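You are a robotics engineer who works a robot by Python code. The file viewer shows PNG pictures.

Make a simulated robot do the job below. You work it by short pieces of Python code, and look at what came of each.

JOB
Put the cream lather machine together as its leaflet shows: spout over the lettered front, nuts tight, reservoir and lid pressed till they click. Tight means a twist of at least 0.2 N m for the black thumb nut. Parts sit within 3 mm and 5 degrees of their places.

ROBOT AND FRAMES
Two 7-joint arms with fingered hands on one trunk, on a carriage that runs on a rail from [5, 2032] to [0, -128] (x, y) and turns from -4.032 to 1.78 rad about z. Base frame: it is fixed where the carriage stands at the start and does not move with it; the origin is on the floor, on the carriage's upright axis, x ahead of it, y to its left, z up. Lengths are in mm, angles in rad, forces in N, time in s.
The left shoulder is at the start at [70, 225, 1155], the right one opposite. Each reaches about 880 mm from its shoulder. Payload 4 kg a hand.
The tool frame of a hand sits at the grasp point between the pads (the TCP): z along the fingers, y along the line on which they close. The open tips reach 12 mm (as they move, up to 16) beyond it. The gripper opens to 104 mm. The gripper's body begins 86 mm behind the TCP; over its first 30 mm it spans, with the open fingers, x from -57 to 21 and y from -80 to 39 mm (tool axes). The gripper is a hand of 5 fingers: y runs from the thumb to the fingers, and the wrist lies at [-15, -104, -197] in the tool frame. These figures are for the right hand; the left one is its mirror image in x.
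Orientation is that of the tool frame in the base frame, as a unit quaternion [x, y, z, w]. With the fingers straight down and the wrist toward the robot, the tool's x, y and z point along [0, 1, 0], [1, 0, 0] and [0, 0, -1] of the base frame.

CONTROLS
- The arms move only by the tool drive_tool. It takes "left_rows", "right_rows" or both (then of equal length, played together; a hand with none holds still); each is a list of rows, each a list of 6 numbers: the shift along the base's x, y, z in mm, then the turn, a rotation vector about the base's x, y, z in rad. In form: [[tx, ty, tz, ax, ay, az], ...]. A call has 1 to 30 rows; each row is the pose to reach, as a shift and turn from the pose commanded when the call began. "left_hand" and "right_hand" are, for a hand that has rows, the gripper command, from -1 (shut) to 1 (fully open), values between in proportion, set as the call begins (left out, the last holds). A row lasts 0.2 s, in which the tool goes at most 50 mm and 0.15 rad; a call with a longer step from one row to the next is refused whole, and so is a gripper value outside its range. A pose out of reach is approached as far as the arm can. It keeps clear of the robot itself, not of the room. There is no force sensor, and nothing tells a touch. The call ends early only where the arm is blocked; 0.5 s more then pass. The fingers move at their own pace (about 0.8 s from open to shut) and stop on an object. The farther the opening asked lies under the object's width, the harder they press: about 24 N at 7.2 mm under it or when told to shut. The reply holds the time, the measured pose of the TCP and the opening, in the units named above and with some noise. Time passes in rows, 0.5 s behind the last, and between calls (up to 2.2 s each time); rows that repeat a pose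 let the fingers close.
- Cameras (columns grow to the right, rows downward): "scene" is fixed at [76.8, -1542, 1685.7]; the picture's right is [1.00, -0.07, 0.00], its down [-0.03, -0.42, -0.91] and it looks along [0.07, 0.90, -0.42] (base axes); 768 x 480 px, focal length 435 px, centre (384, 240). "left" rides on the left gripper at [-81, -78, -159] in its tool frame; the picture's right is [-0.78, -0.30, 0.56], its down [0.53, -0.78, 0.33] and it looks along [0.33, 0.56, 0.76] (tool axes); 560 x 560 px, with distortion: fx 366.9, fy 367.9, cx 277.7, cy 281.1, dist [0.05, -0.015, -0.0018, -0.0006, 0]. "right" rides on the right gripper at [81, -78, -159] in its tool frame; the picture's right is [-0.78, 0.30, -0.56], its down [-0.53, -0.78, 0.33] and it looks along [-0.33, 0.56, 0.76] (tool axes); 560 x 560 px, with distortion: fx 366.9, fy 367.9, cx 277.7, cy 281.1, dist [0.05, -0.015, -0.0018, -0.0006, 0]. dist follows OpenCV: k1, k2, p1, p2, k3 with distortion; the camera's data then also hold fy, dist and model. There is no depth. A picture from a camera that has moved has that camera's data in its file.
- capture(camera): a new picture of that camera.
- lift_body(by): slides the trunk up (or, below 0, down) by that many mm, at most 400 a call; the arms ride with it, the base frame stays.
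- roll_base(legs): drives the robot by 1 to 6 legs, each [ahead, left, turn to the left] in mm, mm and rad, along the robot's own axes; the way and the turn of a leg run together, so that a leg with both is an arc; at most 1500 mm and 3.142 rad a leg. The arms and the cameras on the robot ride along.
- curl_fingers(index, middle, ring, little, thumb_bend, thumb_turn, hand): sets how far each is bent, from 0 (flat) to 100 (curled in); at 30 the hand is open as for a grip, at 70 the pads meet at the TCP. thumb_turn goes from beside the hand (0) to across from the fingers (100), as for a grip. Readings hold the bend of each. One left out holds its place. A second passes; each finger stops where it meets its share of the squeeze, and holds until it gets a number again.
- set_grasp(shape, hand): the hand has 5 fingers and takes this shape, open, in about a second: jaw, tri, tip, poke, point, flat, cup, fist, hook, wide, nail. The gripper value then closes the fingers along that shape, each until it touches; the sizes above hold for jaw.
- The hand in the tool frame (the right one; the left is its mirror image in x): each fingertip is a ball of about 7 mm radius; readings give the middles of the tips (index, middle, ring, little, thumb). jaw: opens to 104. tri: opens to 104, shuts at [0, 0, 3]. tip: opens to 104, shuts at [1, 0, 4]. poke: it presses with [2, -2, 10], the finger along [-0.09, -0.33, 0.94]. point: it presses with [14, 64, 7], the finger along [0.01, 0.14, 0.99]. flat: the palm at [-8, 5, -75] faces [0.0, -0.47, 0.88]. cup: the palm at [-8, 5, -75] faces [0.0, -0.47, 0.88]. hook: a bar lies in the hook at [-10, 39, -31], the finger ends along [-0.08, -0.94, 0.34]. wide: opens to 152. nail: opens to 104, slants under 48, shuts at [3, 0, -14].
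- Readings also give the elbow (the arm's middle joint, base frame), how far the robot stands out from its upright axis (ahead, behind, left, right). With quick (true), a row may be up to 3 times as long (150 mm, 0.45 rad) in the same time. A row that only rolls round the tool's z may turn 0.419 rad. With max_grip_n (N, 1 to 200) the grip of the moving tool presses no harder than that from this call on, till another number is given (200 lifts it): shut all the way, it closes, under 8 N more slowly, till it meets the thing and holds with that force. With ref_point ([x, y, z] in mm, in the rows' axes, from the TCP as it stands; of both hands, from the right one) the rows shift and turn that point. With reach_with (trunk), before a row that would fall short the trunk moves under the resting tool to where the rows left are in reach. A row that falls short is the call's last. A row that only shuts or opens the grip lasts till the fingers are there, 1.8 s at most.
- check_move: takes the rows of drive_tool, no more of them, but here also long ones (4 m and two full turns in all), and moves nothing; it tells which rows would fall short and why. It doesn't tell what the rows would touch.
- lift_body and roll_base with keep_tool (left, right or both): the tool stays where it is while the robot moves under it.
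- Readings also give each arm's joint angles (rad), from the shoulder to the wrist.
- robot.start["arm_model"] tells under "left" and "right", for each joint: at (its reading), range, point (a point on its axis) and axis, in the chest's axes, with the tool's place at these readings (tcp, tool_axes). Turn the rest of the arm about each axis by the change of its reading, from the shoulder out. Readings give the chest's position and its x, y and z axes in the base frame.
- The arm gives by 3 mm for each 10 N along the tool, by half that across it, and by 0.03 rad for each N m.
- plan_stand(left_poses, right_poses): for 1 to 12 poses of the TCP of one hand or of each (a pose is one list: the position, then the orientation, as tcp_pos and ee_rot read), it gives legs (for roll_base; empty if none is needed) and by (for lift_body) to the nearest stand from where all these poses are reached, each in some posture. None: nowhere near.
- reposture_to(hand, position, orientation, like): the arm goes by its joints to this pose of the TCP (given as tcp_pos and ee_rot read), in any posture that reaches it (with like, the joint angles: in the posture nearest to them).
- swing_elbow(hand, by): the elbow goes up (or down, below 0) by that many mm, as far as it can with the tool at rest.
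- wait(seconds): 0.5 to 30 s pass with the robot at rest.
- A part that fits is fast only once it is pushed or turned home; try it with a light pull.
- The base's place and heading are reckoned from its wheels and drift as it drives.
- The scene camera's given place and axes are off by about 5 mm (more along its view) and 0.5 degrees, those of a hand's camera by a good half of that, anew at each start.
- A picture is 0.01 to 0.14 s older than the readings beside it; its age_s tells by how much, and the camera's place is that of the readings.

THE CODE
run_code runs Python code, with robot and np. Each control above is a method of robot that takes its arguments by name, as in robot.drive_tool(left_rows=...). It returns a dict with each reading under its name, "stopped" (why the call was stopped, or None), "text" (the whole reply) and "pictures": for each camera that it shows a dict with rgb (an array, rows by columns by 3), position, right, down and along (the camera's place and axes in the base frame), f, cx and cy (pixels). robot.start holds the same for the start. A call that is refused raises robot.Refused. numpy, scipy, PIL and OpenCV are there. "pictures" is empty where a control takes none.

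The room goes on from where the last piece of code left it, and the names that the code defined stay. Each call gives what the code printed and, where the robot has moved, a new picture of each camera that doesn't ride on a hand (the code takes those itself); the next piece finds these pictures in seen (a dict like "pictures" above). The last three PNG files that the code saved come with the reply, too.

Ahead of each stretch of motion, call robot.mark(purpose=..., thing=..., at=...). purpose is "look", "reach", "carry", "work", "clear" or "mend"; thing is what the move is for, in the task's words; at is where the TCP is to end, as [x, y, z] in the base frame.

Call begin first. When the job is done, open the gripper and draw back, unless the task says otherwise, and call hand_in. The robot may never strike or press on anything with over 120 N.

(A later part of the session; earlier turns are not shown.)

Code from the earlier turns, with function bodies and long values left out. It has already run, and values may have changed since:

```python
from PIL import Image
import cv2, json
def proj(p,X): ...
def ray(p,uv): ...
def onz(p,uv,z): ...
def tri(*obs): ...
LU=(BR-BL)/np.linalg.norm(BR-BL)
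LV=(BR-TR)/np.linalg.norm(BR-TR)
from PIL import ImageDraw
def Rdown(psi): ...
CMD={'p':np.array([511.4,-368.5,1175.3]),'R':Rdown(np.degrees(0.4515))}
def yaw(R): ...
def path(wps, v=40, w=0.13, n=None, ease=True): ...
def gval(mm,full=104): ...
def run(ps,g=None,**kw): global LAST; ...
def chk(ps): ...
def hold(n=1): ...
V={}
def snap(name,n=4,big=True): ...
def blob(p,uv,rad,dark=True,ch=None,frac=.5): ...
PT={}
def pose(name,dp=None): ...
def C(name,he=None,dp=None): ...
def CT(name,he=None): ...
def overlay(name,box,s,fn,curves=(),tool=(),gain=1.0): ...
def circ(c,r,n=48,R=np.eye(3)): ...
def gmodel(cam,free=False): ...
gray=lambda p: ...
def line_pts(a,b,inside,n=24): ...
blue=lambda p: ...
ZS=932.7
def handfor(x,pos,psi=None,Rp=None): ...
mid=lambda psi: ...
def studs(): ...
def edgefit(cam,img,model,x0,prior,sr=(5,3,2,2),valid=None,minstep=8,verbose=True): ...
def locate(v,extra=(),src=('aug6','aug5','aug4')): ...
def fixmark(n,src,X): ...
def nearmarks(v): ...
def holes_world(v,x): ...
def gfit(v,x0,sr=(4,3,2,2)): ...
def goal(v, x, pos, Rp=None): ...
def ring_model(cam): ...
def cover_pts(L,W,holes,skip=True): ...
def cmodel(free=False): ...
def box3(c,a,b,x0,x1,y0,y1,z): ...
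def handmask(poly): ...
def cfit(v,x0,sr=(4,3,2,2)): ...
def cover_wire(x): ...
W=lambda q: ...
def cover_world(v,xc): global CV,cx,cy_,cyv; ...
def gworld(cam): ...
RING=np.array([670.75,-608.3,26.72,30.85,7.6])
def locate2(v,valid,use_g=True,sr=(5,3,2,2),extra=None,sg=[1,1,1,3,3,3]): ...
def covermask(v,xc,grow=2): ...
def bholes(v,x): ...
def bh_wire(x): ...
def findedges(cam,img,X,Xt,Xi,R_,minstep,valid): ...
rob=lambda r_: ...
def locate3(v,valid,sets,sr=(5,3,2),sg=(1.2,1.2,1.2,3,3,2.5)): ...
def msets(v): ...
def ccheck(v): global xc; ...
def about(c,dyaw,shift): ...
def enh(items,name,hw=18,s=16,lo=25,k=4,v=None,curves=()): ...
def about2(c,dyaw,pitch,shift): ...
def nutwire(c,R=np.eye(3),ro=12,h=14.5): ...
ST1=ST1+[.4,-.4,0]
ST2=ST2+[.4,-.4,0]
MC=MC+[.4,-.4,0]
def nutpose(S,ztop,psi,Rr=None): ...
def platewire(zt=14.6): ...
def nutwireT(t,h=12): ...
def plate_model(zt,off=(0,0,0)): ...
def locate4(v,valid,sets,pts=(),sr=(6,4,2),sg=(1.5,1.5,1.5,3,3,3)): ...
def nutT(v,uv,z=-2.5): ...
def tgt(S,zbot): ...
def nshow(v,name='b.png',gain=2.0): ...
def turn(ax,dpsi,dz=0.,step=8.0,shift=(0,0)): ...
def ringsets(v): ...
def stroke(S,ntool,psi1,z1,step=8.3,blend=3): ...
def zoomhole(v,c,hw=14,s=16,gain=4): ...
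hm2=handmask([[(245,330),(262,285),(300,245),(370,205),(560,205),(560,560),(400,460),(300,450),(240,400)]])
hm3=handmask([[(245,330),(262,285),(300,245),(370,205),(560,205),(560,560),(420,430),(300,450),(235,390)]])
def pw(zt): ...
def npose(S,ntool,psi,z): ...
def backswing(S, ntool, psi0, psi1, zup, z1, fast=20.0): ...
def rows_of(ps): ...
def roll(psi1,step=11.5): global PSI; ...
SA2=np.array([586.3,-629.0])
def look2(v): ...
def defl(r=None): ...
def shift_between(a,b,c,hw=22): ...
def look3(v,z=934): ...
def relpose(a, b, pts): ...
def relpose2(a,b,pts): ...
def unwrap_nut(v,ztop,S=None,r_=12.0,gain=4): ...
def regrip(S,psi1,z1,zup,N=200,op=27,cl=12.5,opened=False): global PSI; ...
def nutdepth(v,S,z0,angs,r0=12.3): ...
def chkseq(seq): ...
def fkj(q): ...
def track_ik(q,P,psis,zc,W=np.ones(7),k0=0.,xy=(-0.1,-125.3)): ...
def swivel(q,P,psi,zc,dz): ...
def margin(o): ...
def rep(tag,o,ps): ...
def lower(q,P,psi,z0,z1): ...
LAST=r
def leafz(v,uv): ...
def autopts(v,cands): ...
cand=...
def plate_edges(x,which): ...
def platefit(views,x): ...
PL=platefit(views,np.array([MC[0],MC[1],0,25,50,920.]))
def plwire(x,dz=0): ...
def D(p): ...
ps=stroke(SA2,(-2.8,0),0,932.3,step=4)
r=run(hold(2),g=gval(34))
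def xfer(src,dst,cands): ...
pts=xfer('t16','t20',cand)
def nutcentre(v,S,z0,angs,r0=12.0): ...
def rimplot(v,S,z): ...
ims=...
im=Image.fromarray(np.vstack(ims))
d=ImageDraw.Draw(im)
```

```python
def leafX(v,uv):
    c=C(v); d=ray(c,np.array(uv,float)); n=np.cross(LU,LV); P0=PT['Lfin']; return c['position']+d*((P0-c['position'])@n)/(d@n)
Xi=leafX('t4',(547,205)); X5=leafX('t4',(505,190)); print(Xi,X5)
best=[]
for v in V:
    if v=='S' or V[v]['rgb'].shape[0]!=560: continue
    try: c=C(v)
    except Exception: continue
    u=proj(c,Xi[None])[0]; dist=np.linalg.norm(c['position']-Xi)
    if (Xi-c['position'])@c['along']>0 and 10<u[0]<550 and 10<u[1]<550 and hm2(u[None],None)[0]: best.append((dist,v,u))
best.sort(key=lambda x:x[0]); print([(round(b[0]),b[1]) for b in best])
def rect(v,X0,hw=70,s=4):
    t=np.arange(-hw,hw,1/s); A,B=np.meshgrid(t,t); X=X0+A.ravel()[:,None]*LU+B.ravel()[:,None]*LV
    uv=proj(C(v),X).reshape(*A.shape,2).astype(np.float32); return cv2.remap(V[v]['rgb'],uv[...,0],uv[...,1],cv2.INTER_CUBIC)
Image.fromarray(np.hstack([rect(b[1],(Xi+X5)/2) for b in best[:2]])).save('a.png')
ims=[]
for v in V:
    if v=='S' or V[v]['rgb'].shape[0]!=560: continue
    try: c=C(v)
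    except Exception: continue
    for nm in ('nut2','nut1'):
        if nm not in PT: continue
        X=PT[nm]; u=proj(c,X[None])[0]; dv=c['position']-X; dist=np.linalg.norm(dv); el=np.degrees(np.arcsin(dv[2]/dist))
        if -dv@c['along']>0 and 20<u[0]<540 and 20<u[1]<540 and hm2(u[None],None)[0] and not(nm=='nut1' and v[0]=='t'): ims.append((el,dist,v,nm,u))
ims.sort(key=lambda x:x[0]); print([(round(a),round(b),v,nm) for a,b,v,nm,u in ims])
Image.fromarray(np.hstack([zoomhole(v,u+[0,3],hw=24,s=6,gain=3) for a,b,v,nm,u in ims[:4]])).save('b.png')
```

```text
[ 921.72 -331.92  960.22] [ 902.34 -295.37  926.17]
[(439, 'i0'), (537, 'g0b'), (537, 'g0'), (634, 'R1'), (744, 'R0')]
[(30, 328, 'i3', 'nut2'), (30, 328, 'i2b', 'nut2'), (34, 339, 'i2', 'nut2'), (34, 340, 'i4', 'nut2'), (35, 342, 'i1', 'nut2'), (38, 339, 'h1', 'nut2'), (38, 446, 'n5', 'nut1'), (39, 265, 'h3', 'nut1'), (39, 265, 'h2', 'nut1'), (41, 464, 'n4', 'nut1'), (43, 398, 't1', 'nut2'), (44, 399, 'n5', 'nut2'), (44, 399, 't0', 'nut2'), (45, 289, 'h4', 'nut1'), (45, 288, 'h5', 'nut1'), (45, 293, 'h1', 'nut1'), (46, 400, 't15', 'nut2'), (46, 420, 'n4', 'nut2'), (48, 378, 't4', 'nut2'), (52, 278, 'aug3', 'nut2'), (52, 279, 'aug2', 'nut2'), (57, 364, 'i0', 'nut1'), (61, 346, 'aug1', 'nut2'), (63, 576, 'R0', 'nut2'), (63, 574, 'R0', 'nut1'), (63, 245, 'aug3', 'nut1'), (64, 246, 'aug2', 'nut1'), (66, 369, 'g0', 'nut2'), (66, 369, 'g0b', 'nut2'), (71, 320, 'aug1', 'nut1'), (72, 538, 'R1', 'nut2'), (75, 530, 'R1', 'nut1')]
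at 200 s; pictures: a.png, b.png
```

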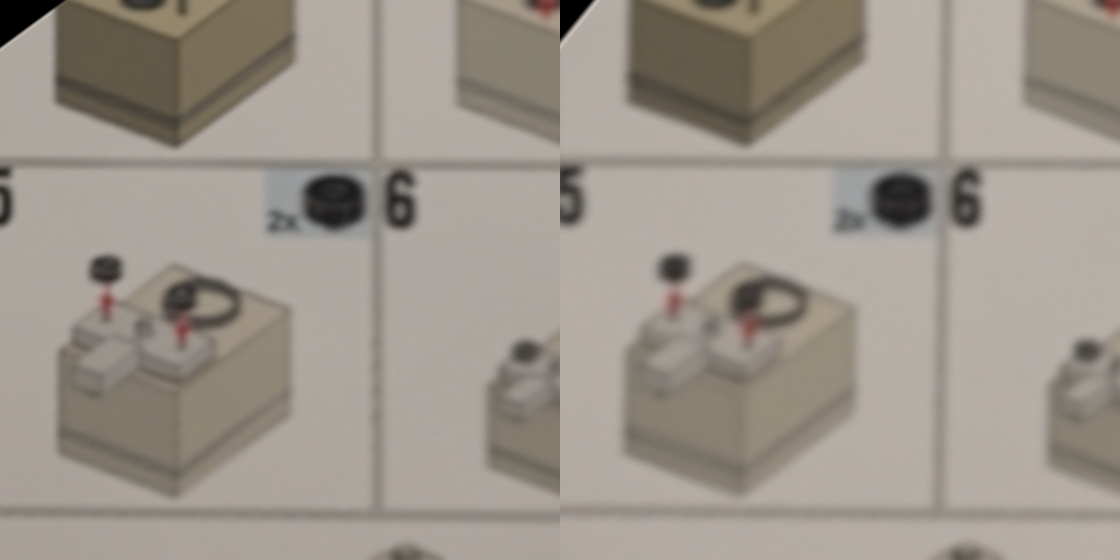

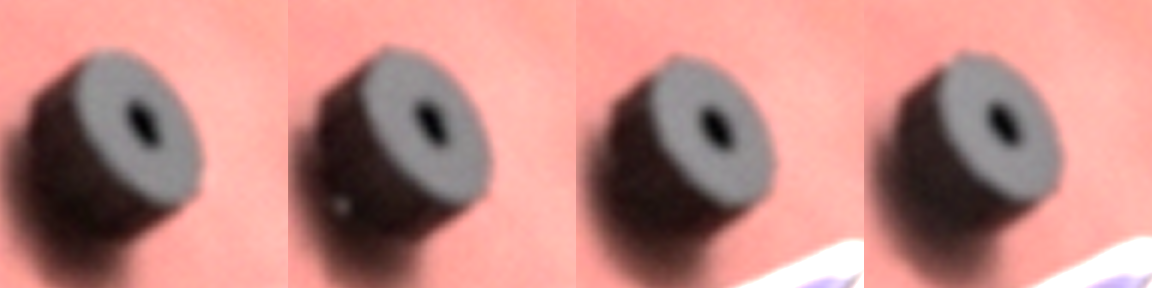

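```python
obs=[]
for v in ['i3','i2','i1','h1','t1','t0','t15','n4','t4','aug3','aug2','aug1','g0']:
    c=C(v); u0=proj(c,PT['nut2'][None])[0]; sc_=367/np.linalg.norm(c['position']-PT['nut2'])
    u=blob(V[v],u0,5.5*sc_); obs.append((c,u)); 
X,res=tri(*obs); print(X,res.round(1)); N2=X.copy()
def sim(q,ps,zc):
    out=[]; prev=None
    for p,s in ps:
        if prev is None: prev=(p,s)
        for u in np.linspace(0,1,4)[1:]:
            o=track_ik(q,prev[0]*(1-u)+p*u,[prev[1]*(1-u)+s*u],zc)[0]; q=o[:7]
        prev=(p,s); out.append(o)
    return np.array(out)
def lin(a,b,n): return [(np.array(a[0],float)*(1-u)+np.array(b[0],float)*u,a[1]*(1-u)+b[1]*u) for u in np.linspace(0,1,n)]
q0=np.array(LAST['right_joint angles']); zc=1235
for pp in (0,30,60,90):
    w=[([586,-626,932],0),([583,-610,965],pp*.1),([535,-455,930],pp*.9),([528,-438,817],pp),([535,-450,930],pp+10),([600,-558,970],130),([600,-558,940],130)]
    ps=sum([lin(a,b,10) for a,b in zip(w[:-1],w[1:])],[]); o=sim(q0,ps,zc); print('pick',pp,o[29].round(2)); rep('  trip',o,np.arange(len(o))+0.)
    ps_=np.linspace(130,-175,140); o2=track_ik(o[-1,:7],[600.5,-558.4,936],ps_,zc); rep('  stroke',o2,ps_)
```

```text
[ 528.13 -438.88  819.01] [0.3 0.6 1.1 0.1 1.2 0.1 0.7 0.3 1.  0.2 0.1 0.3 0.7]
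pick 0 [   1.2     1.75   -2.05    2.05    0.18   -0.61    1.68 1241.26]
  trip end [   1.24    1.39   -1.53    0.81    2.15   -1.82   -2.42 1210.21] min|q6| 0.2 limit at None elbow z 1210.0 1344.0 max dq/dpsi 53.8
  stroke end [  -1.5     2.7    -1.09    0.99    3.84   -1.58    2.26 1245.69] min|q6| 0.01 limit at (-32, 5) elbow z 1209.0 1426.0 max dq/dpsi 3.8
pick 30 [   1.24    1.79   -2.06    1.91    0.81   -0.16    0.61 1244.1 ]
  trip end [   1.28    1.39   -1.58    0.81    2.16   -1.82   -2.42 1212.13] min|q6| 0.11 limit at None elbow z 1212.0 1311.0 max dq/dpsi 20.0
  stroke end [  -1.48    2.68   -1.05    0.99    3.78   -1.56    2.28 1253.49] min|q6| 0.01 limit at (-32, 2) elbow z 1211.0 1425.0 max dq/dpsi 6.5
pick 60 [   1.44    1.75   -2.18    1.72    2.38   -0.44   -1.36 1229.24]
  trip end [   1.45    1.39   -1.82    0.81    2.23   -1.79   -2.44 1220.46] min|q6| 0.36 limit at None elbow z 1220.0 1300.0 max dq/dpsi 8.3
  stroke end [   1.12    1.32   -1.29    0.99    1.58   -2.02    3.16 1194.4 ] min|q6| 0.37 limit at (-140, 6) elbow z 1194.0 1305.0 max dq/dpsi 3.2
pick 90 [   1.4     1.62   -2.12    1.53    2.5    -0.83   -1.84 1224.39]
  trip end [   1.47    1.39   -1.85    0.81    2.24   -1.79   -2.44 1221.65] min|q6| 0.36 limit at None elbow z 1222.0 1298.0 max dq/dpsi 11.6
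  stroke end [   1.16    1.32   -1.34    0.99    1.6    -2.01    3.16 1197.31] min|q6| 0.39 limit at (-142, 6) elbow z 1197.0 1299.0 max dq/dpsi 3.1
at 200 s; pictures: none, as the robot has not moved
```

```python
R60=Rdown(60); tp=N2-R60@np.array([-0.3,1.0,-2.8]); print(tp)
ps=path([(CMD['p']+[0,0,22],Rdown(3)),([572,-580,975],Rdown(20)),([535,-465,935],Rdown(52)),(tp+[0,0,60],R60),(tp+[0,0,24],R60)],v=32,w=.12)
print(len(ps)); chk(ps)
robot.mark(purpose="reach",thing="second black thumb nut",at=[float(x) for x in tp])
r=run(ps,g=gval(36)); PSI=60.
snap('m0',10,True)
overlay('m0',(210,290,330,410),8,'b.png',[circ(N2,12.2),circ(N2,3.5),circ(N2-[0,0,10],12.2)],[],gain=1.8)
```

```text
[ 527.37 -439.59  816.21]
13
every row is in reach
right fingertips at the last pose, as now bent (base frame): [[532.0, -414.0, 837.0], [547.0, -422.0, 837.0], [545.0, -457.0, 896.0], [555.0, -464.0, 903.0], [515.0, -460.0, 838.0]]
t 203.2 stop None tcp [ 527.6 -438.6  840.4] err [0.23 0.99 0.19] rot err mrad [-5.79  1.55 -0.31] yaw 60.0 open 35.3
  tips [[8.6, 24.8, 4.7], [-8.7, 24.5, 3.6], [-25.3, -7.5, -55.3], [-36.4, -8.2, -61.9], [0.2, -25.9, 3.3]] q [1.372, 1.798, -2.049, 1.766, 2.279, -0.487, -1.25] elbow [255.1, -625.8, 1238.4] chest z 1235.0
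at 203 s; pictures: scene, a.png, b.png
```

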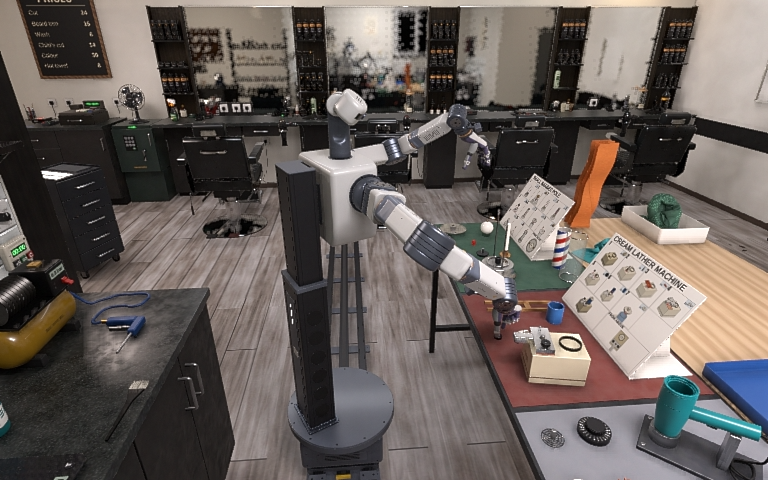

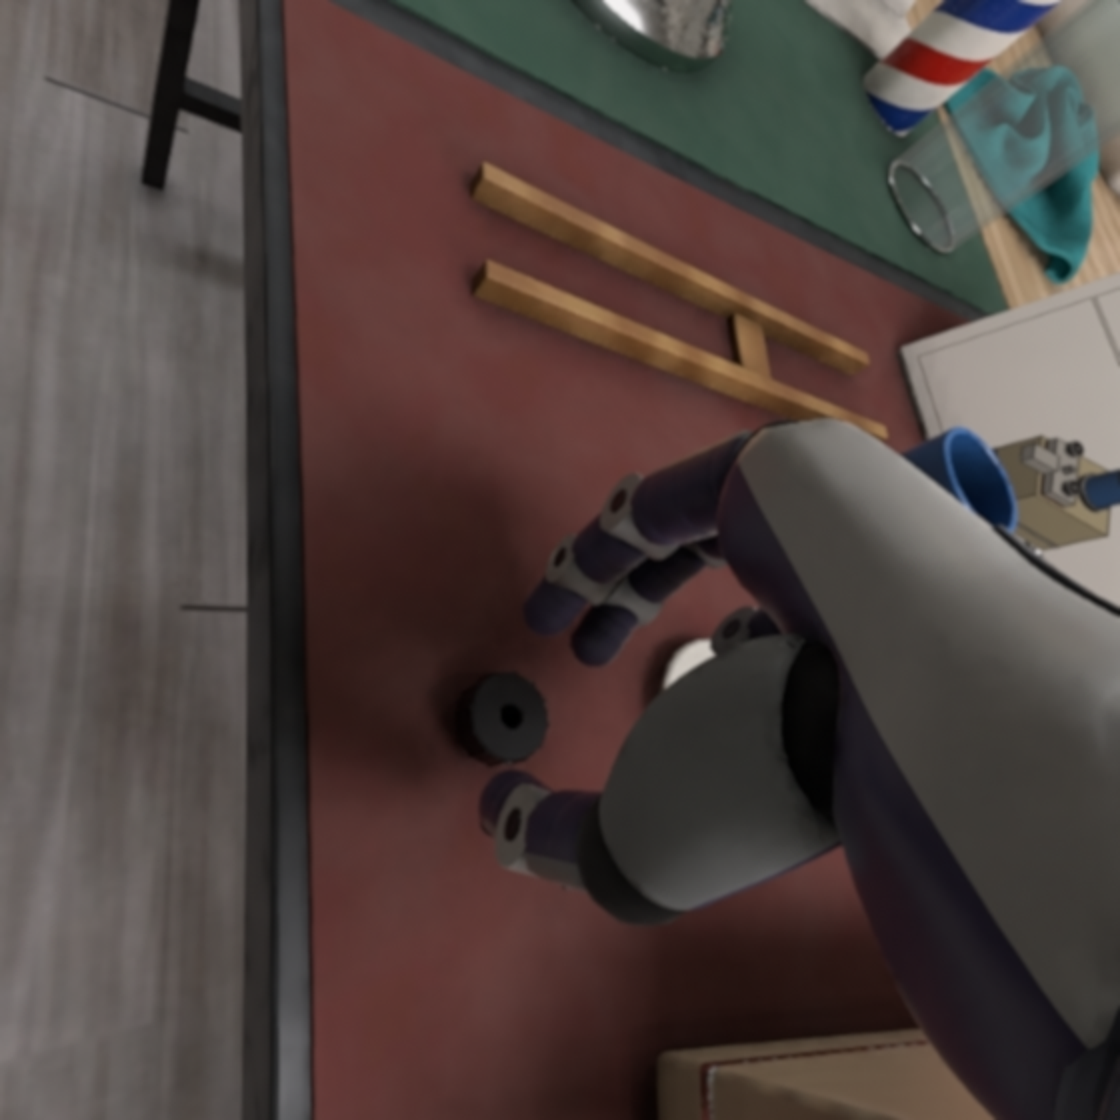

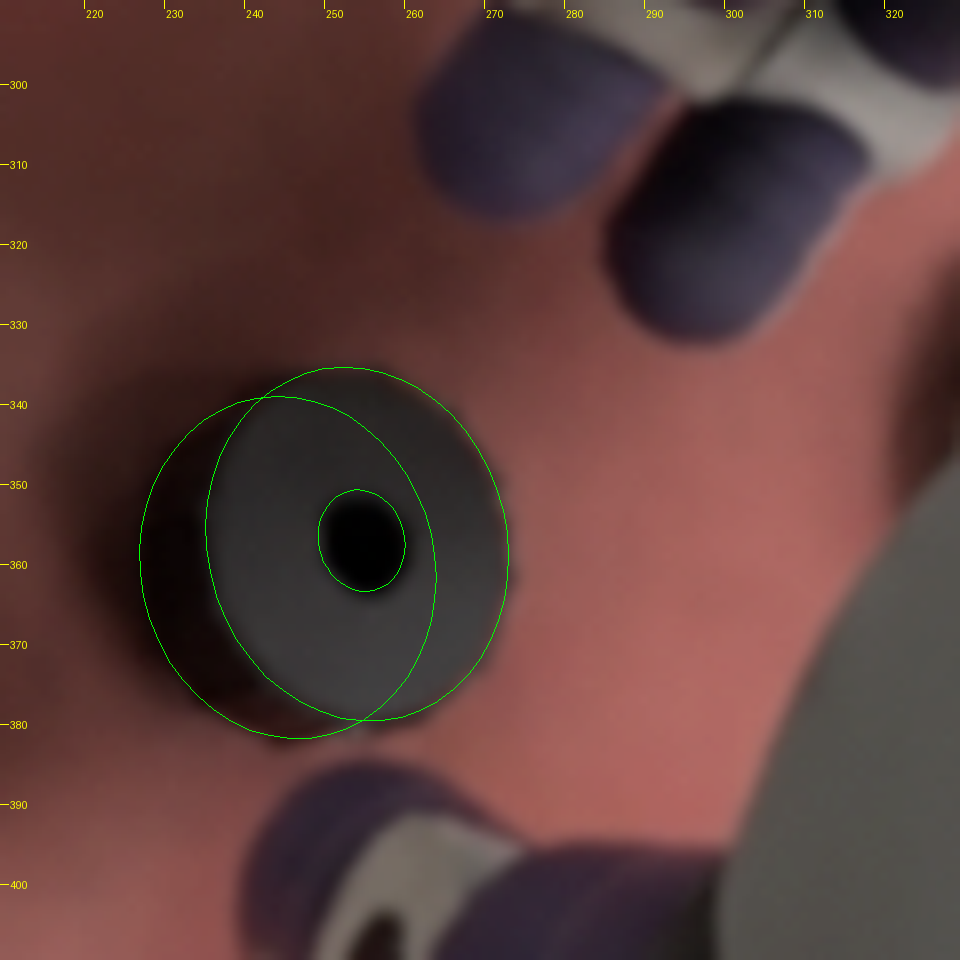

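```python
tp=N2-R60@np.array([0.2,0.6,-1.8]); print(tp)
r=run([(tp+[0,0,dz],R60) for dz in (13,4,0)],g=gval(32))
r=run(hold(3),g=gval(11.5),max_grip_n=200)
snap('m1',6,False); print(nutT('m1',(277,350),-1.8))
robot.mark(purpose="carry",thing="second black thumb nut to the near stud",at=[600.5,-558.4,950.0])
r=run([(tp+[0,0,dz],R60) for dz in (5,15,30)])
snap('m2',8,False); print(nutT('m2',(277,350),-1.8))
overlay('m2',(220,290,340,410),8,'b.png',[],[],gain=1.8)
overlay('m1',(220,290,340,410),8,'a.png',[],[],gain=1.8)
```

```text
[ 528.   -439.5   817.21]
t 204.2 stop None tcp [ 527.6 -439.2  818.4] err [-0.4   0.3   1.19] rot err mrad [-5.79  1.55 -0.31] yaw 60.0 open 31.3
  tips [[8.1, 22.8, 4.0], [-9.0, 23.2, 3.9], [-25.3, -7.5, -55.3], [-36.2, -7.6, -62.5], [0.0, -24.4, 2.4]] q [1.4, 1.747, -2.143, 1.721, 2.382, -0.436, -1.354] elbow [266.7, -618.0, 1234.3] chest z 1235.0
t 206.2 stop None tcp [ 527.6 -439.4  818.4] err [-0.4   0.1   1.19] rot err mrad [-5.79  1.55 -0.31] yaw 60.0 open 16.6
  tips [[8.8, 14.0, 4.1], [-8.9, 16.4, 3.4], [-25.1, -5.7, -64.1], [-36.4, -6.9, -68.8], [0.3, -15.6, 3.2]] q [1.4, 1.749, -2.143, 1.723, 2.382, -0.436, -1.354] elbow [266.7, -618.0, 1234.3] chest z 1235.0
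(array([-0.82,  0.73, -1.8 ]), array([278.23, 349.44]))
t 207.2 stop None tcp [ 527.1 -437.9  848.1] err [-0.9   1.6   0.89] rot err mrad [-6.31 -0.38 -0.31] yaw 60.0 open 16.4
  tips [[8.8, 14.0, 4.1], [-9.6, 16.0, 4.5], [-24.7, -4.4, -65.8], [-37.2, -5.1, -70.6], [0.3, -15.6, 3.2]] q [1.358, 1.806, -2.018, 1.777, 2.258, -0.501, -1.222] elbow [251.8, -626.3, 1237.9] chest z 1235.6
(array([-1.1 ,  0.45, -1.8 ]), array([278.49, 350.19]))
at 207 s; pictures: scene, b.png, a.png
```

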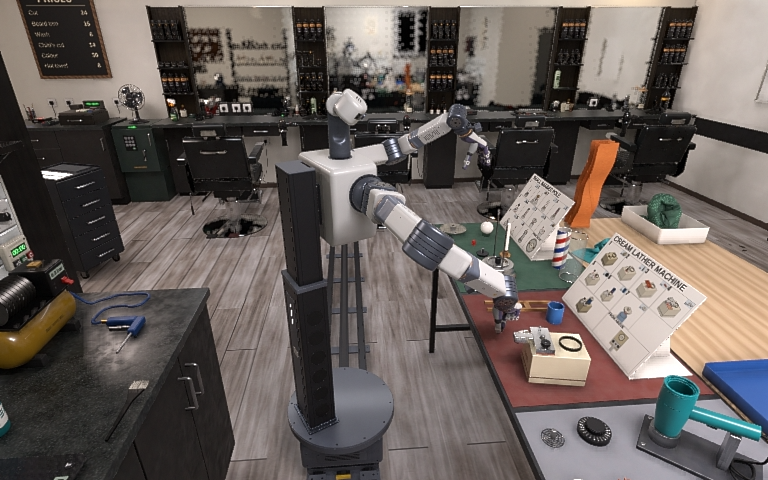

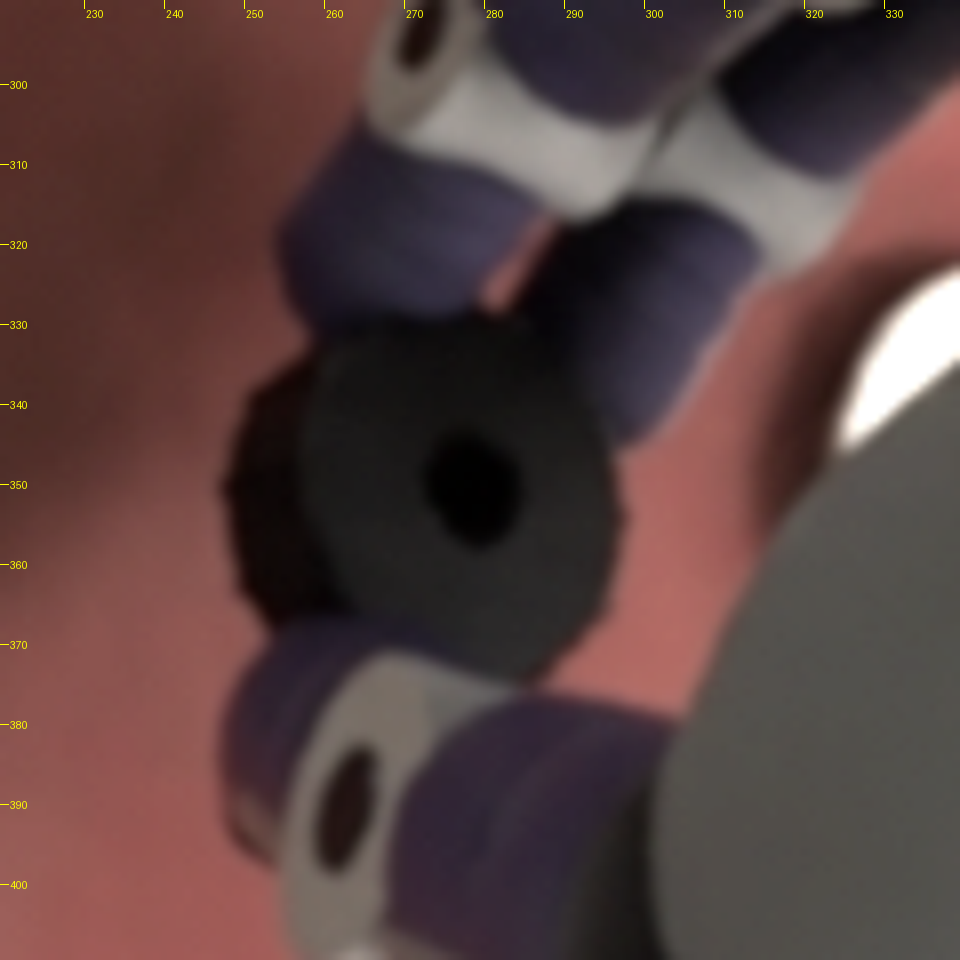

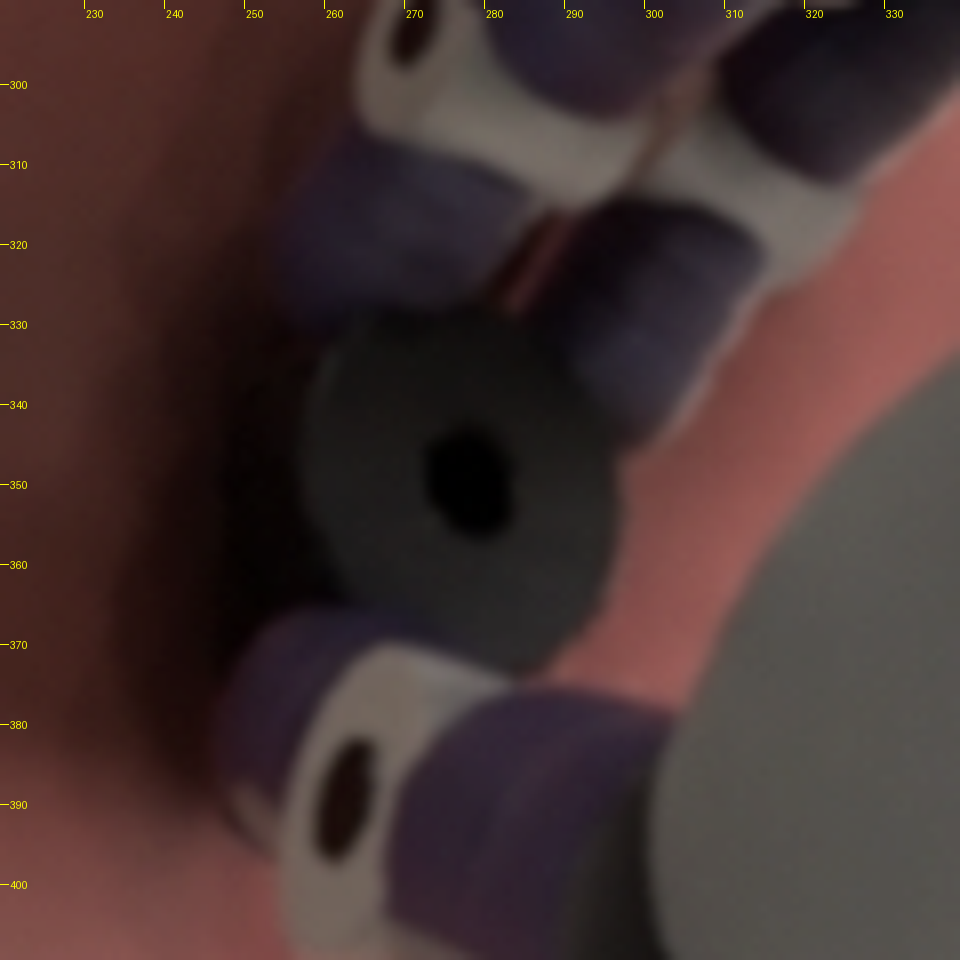

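```python
SA1=ST1[:2]+np.array([0.05,-0.5]); nt=np.array([-1.1,0.45,-1.8])
pf,Rf=nutpose(SA1,954,122); print(pf)
ps=path([([534,-450,925],Rdown(75)),([570,-510,972],Rdown(103)),(pf+[0,0,12],Rdown(121)),(pf,Rf)],v=30,w=.12)
o=sim(np.array(LAST['right_joint angles']),[(CMD['p'],60.)]+[(p,yaw(R)) for p,R in ps],1235); rep('trip',o,np.arange(len(o))+0.)
ps_=np.linspace(122,-175,140); rep('stroke',track_ik(o[-1,:7],[600.5,-558.4,936],ps_,1235),ps_)
print(len(ps)); chk(ps)
r=run(ps); PSI=122.
snap('m3',12,True); print(nutT('m3',(278,350),-1.8))
ex=[circ(np.r_[RING[:2],MC[2]+RING[4]],RING[2]),circ(np.r_[RING[:2],MC[2]+RING[4]],RING[3]),circ(np.r_[ST1[:2],ZS],3),circ(np.r_[586.35,-628.7,ZS],3),circ(np.r_[586.35,-628.7,933.7],12.2),plwire(PL)]
overlay('m3',(120,260,400,540),4,'b.png',ex,[],gain=1.4)
```

```text
[ 599.81 -559.17  952.2 ]
trip end [   1.43    1.44   -1.74    0.85    2.24   -1.76   -2.3  1222.73] min|q6| 0.51 limit at None elbow z 1223.0 1243.0 max dq/dpsi 9.8
stroke end [   1.05    1.31   -1.19    0.99    1.54   -2.04    3.16 1189.17] min|q6| 0.32 limit at (-137, 6) elbow z 1189.0 1316.0 max dq/dpsi 3.5
12
every row is in reach
right fingertips at the last pose, as now bent (base frame): [[585.0, -551.0, 949.0], [599.0, -540.0, 949.0], [623.0, -549.0, 1019.0], [634.0, -543.0, 1024.0], [608.0, -572.0, 950.0]]
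t 210.3 stop None tcp [ 600.4 -558.1  951.2] err [ 0.59  1.07 -1.  ] rot err mrad [ 0.55 -1.92 -1.08] yaw 121.9 open 15.7
  tips [[8.9, 12.7, 4.0], [-7.9, 15.6, 3.4], [-24.7, -4.4, -65.8], [-37.2, -5.1, -70.6], [-0.3, -16.8, 3.3]] q [1.395, 1.442, -1.71, 0.857, 2.246, -1.752, -2.302] elbow [366.1, -572.1, 1224.8] chest z 1239.6
(array([-0.77, -0.4 , -1.8 ]), array([277.49, 351.37]))
at 210 s; pictures: scene, a.png, b.png
```

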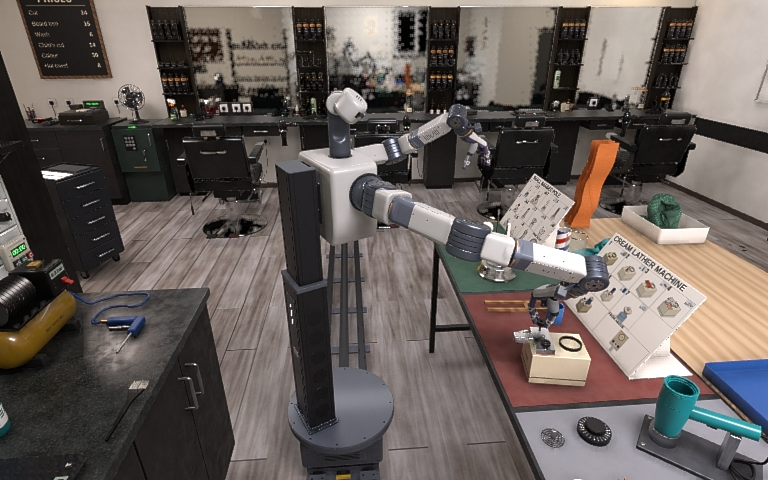

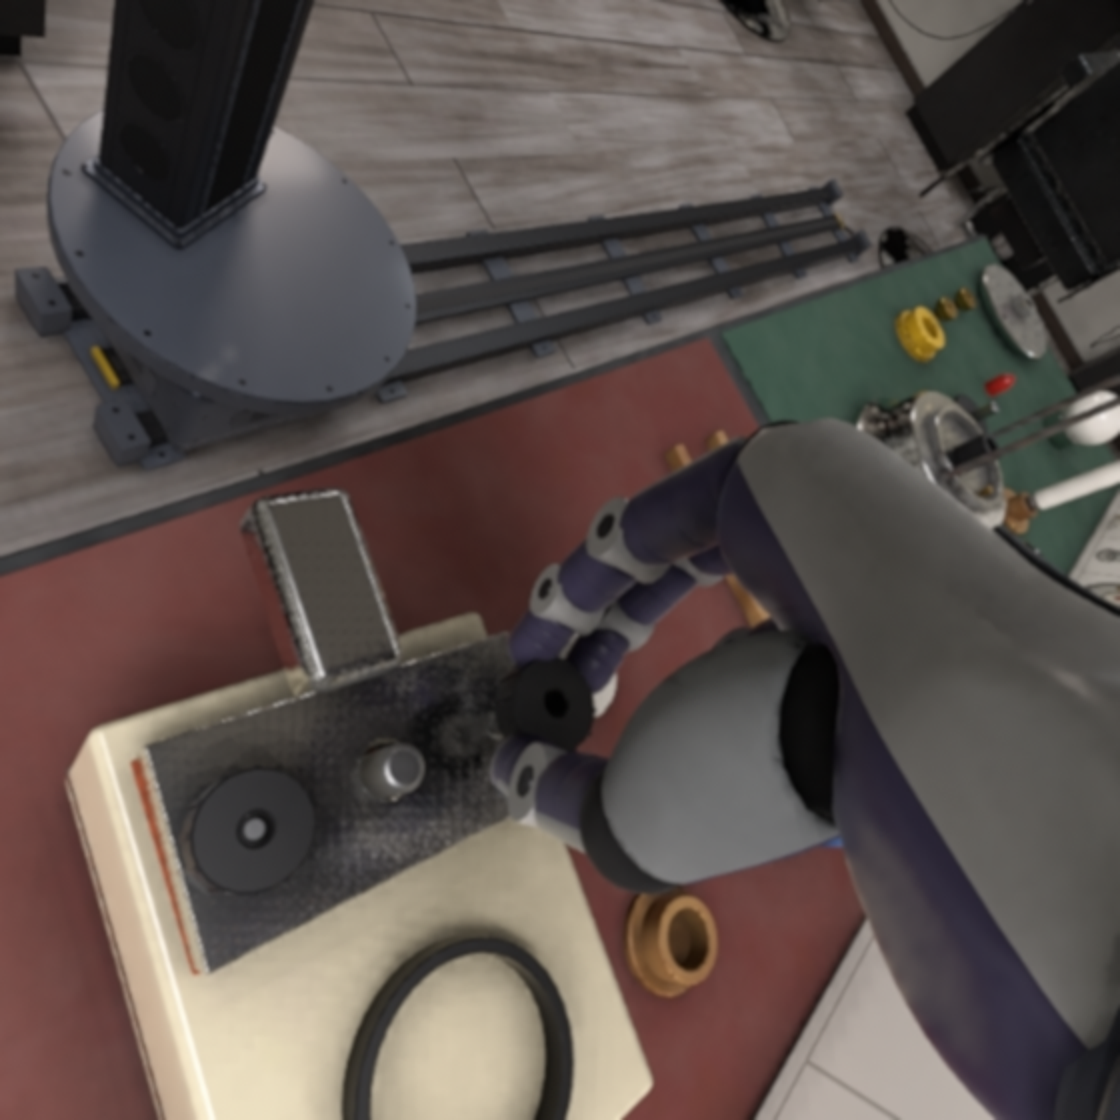

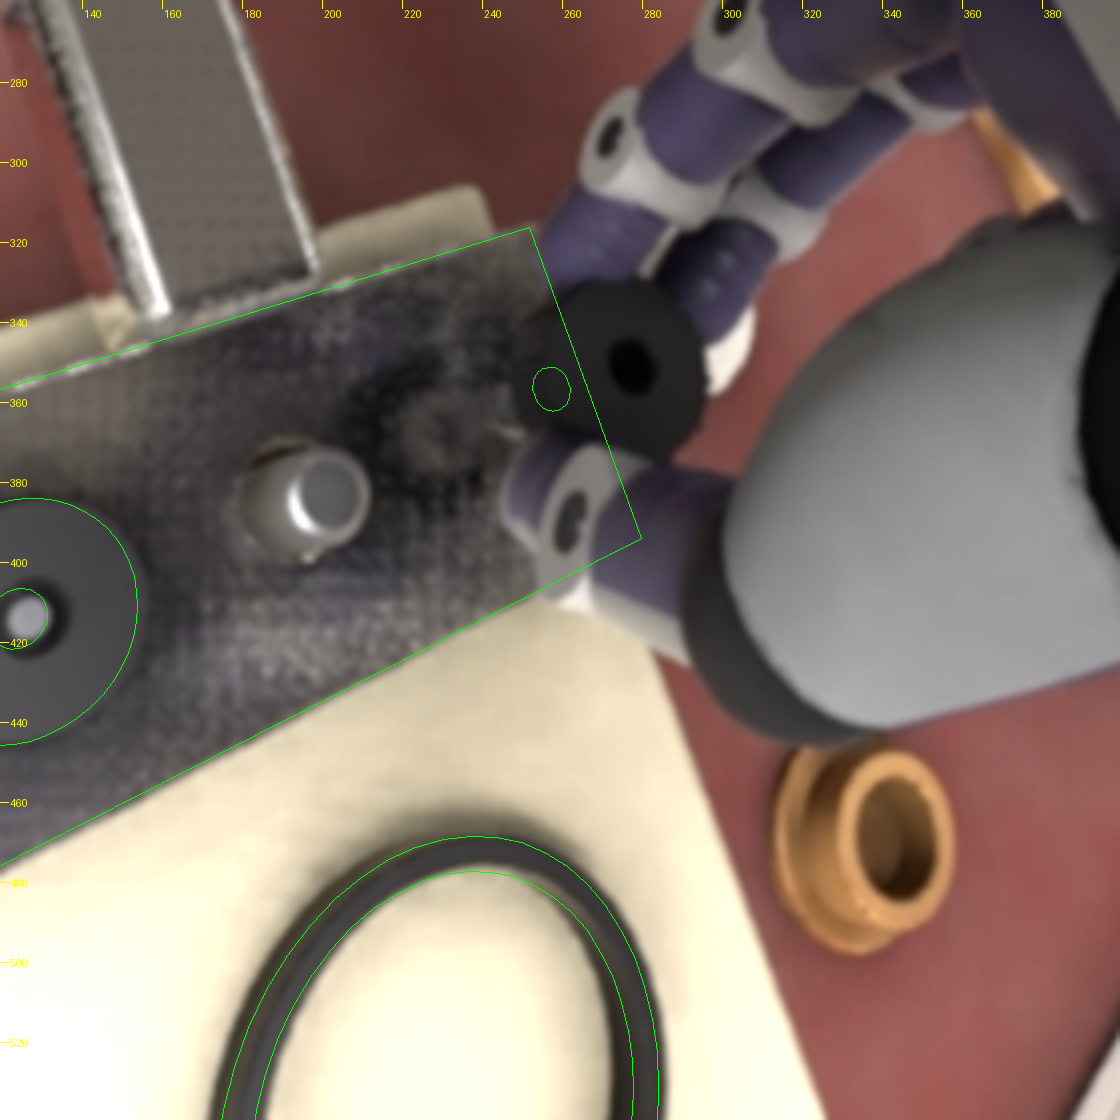

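```python
S2=np.array([586.4,-628.8]); S1=np.array([600.4,-558.1])
def look_m(v):
    u2=blob(V[v],proj(C(v),np.r_[S2,ZS][None])[0]+[1,0],8.5,dark=False)
    def sets(cam): return [(ring_model(cam)(RING),gray(V[v]),8),(plate_edges(PL,[('back',-46,30),('right',-20,20),('front',-46,-18)]),V[v]['rgb'].astype(float),10)]
    locate4(v,hm3,sets,pts=[(np.r_[S2,ZS][None],u2,.12)])
look_m('m3')
nt,u=nutT('m3',(278,351),-1.8); Pp,Rp=pose('m3'); print('nut top',Pp+Rp@nt,'want',S1)
for zt in (-3,-1.8,-.5): print(zt,Pp+Rp@onz(CT('m3'),u,zt))
# nut depth in the tool from its outline
def nutfitT(v,x0):
    cam=CT(v)
    def m(x):
        a=np.radians(np.r_[np.arange(-25,60,4.),np.arange(150,205,4.)]); d=np.c_[np.cos(a),np.sin(a),0*a]; z=np.where(np.cos(a-np.radians(-44))>0,9.3,.7)
        X=np.array(x[:3])+12.2*d+z[:,None]*[0,0,1]; return X,X+.2*np.c_[-d[:,1],d[:,0],0*a],X+.5*d
    return m
overlay('m3',(230,310,320,400),10,'a.png',[circ(np.r_[S1,ZS],3),circ(np.r_[S1,918.3],3)],[circ(nt,12.2),circ(nt,3.5),circ(nt+[0,0,10],12.2),circ(nt+[0,0,15],3.5)],gain=3)
overlay('m2',(230,310,320,400),10,'b.png',[],[circ(nutT('m2',(278,350),-1.8)[0]+[0,0,k],12.2) for k in (0,10)],gain=3)
```

```text
m3 dp [-0.55 -1.21  0.83 -3.28  3.42 -2.32] pose-cmd [-0.32 -0.78  0.43] [-3.01  2.46 -2.86] n [57, 35] rms 0.43 [[0.2, 0.0]]
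nut top [ 600.37 -559.89  954.43] want [ 600.4 -558.1]
-3 [ 600.15 -560.72  955.63]
-1.8 [ 600.37 -559.89  954.43]
-0.5 [ 600.61 -559.    953.12]
at 210 s; pictures: a.png, b.png
```

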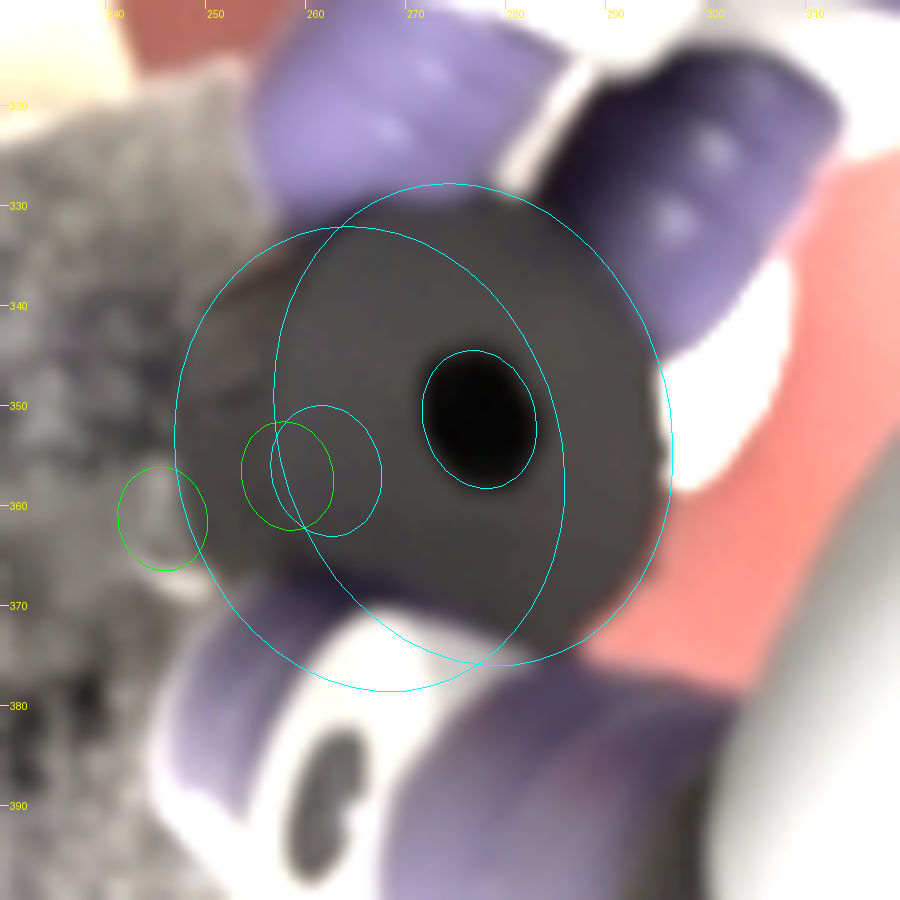

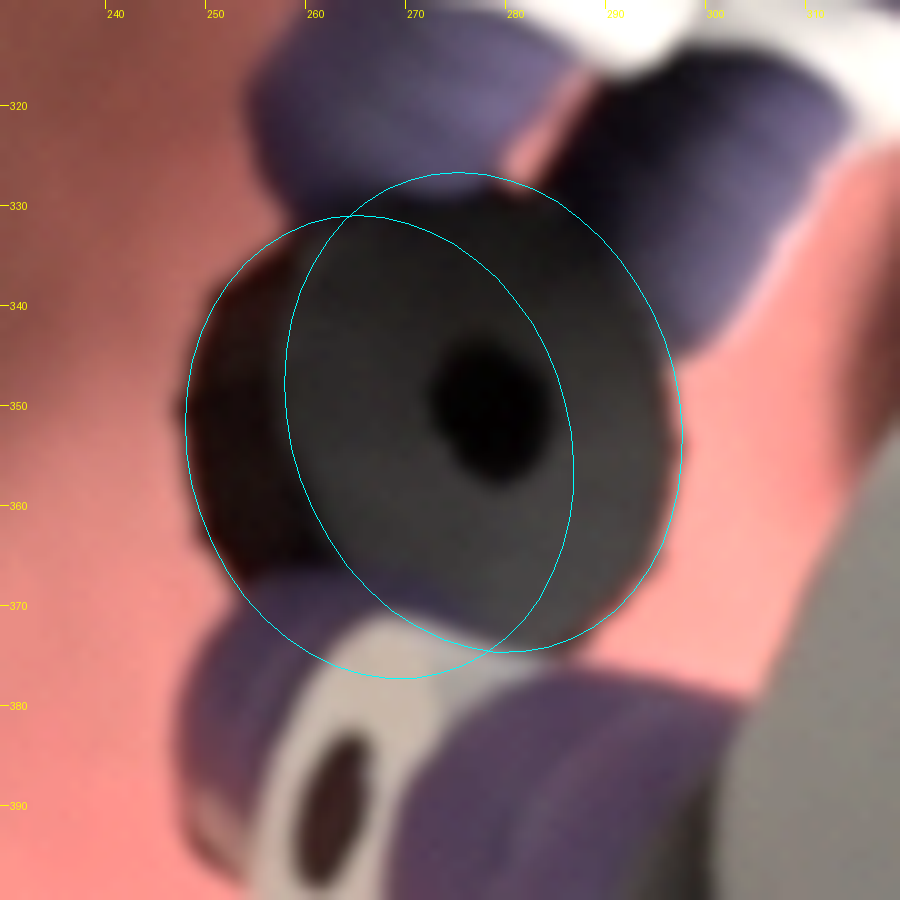

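```python
p0=CMD['p'].copy()
r=run([(p0+[-.05,1.0,-2.5],CMD['R']),(p0+[-.05,1.4,-4.7],CMD['R'])])
snap('m4',12,False); look_m('m4')
nt,u=nutT('m4',(278,351),-1.3); Pp,Rp=pose('m4'); print(nt,'nut top',Pp+Rp@nt,'want',S1)
overlay('m4',(230,310,320,400),10,'a.png',[circ(np.r_[S1,ZS],3),circ(np.r_[S1,918.3],3)],[circ(nt,12.2),circ(nt,3.5),circ(nt+[0,0,10],12.2),circ(nt+[0,0,15],3.5)],gain=3)
```

```text
t 211.0 stop None tcp [ 600.5 -557.4  948.1] err [0.74 0.37 0.6 ] rot err mrad [ 0.55 -1.92 -1.08] yaw 121.9 open 17.0
  tips [[8.9, 12.7, 4.0], [-9.4, 15.0, 2.1], [-24.7, -4.4, -65.8], [-37.2, -5.1, -70.6], [-0.2, -15.7, 3.4]] q [1.384, 1.438, -1.712, 0.857, 2.253, -1.742, -2.306] elbow [362.7, -569.4, 1224.8] chest z 1239.6
m4 dp [-0.34 -0.9   0.48 -3.63  3.55 -3.05] pose-cmd [-0.05 -0.75  0.72] [-3.36  2.59 -3.59] n [55, 35] rms 0.46 [[0.2, 0.0]]
[-1.39  0.67 -1.3 ] nut top [ 600.54 -557.22  949.51] want [ 600.4 -558.1]
at 211 s; pictures: scene, a.png
```

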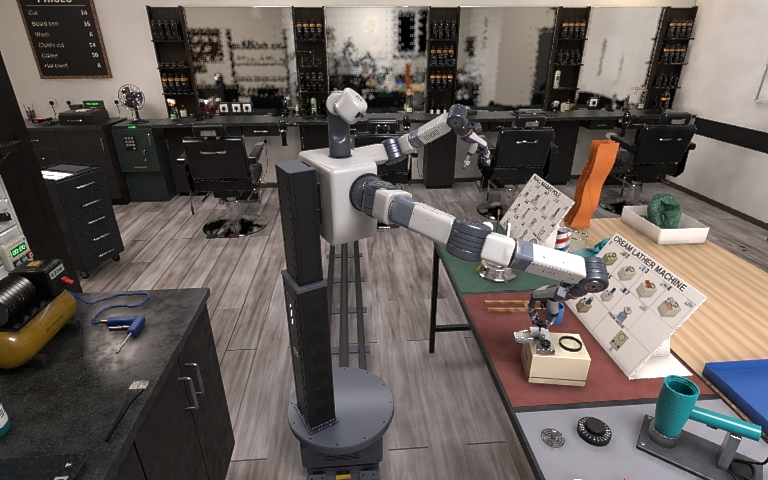

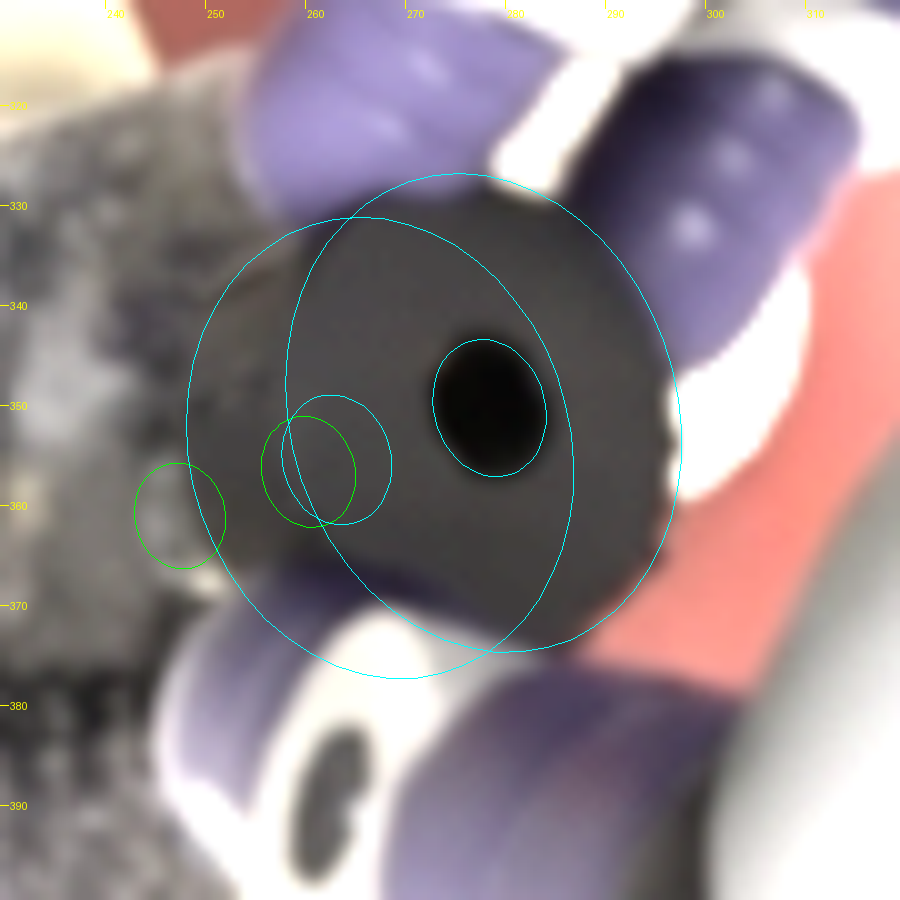

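```python
p0=CMD['p'].copy()
r=run([(p0+[-.1,-.7,-1],CMD['R']),(p0+[-.1,-.7,-3],CMD['R']),(p0+[-.1,-.7,-5.5],CMD['R'])])
snap('m5',12,False); look_m('m5')
nt,u=nutT('m5',(278,351),-1.3); Pp,Rp=pose('m5'); print(nt,'nut top',Pp+Rp@nt,'want',S1)
overlay('m5',(230,310,320,400),10,'a.png',[circ(np.r_[S1,ZS],3),circ(np.r_[S1,918.3],3)],[circ(nt,12.2),circ(nt,3.5),circ(nt+[0,0,10],12.2),circ(nt+[0,0,15],3.5)],gain=3)
```

```text
t 212.0 stop None tcp [ 598.7 -557.8  942.5] err [-0.96  0.67  0.5 ] rot err mrad [ 0.55 -1.92 -1.08] yaw 121.9 open 16.8
  tips [[8.9, 12.7, 4.0], [-9.4, 15.0, 2.1], [-24.7, -4.4, -65.8], [-37.2, -5.1, -70.6], [-0.2, -15.7, 3.4]] q [1.367, 1.433, -1.716, 0.85, 2.264, -1.731, -2.318] elbow [363.4, -570.1, 1223.2] chest z 1239.6
m5 dp [ 0.01 -0.76 -0.07 -4.09  4.19 -3.17] pose-cmd [-0.38 -0.49  0.13] [-3.81  3.23 -3.71] n [52, 35] rms 0.45 [[0.2, 0.0]]
[-1.55  0.61 -1.3 ] nut top [ 600.28 -557.63  943.42] want [ 600.4 -558.1]
at 212 s; pictures: scene, a.png
```

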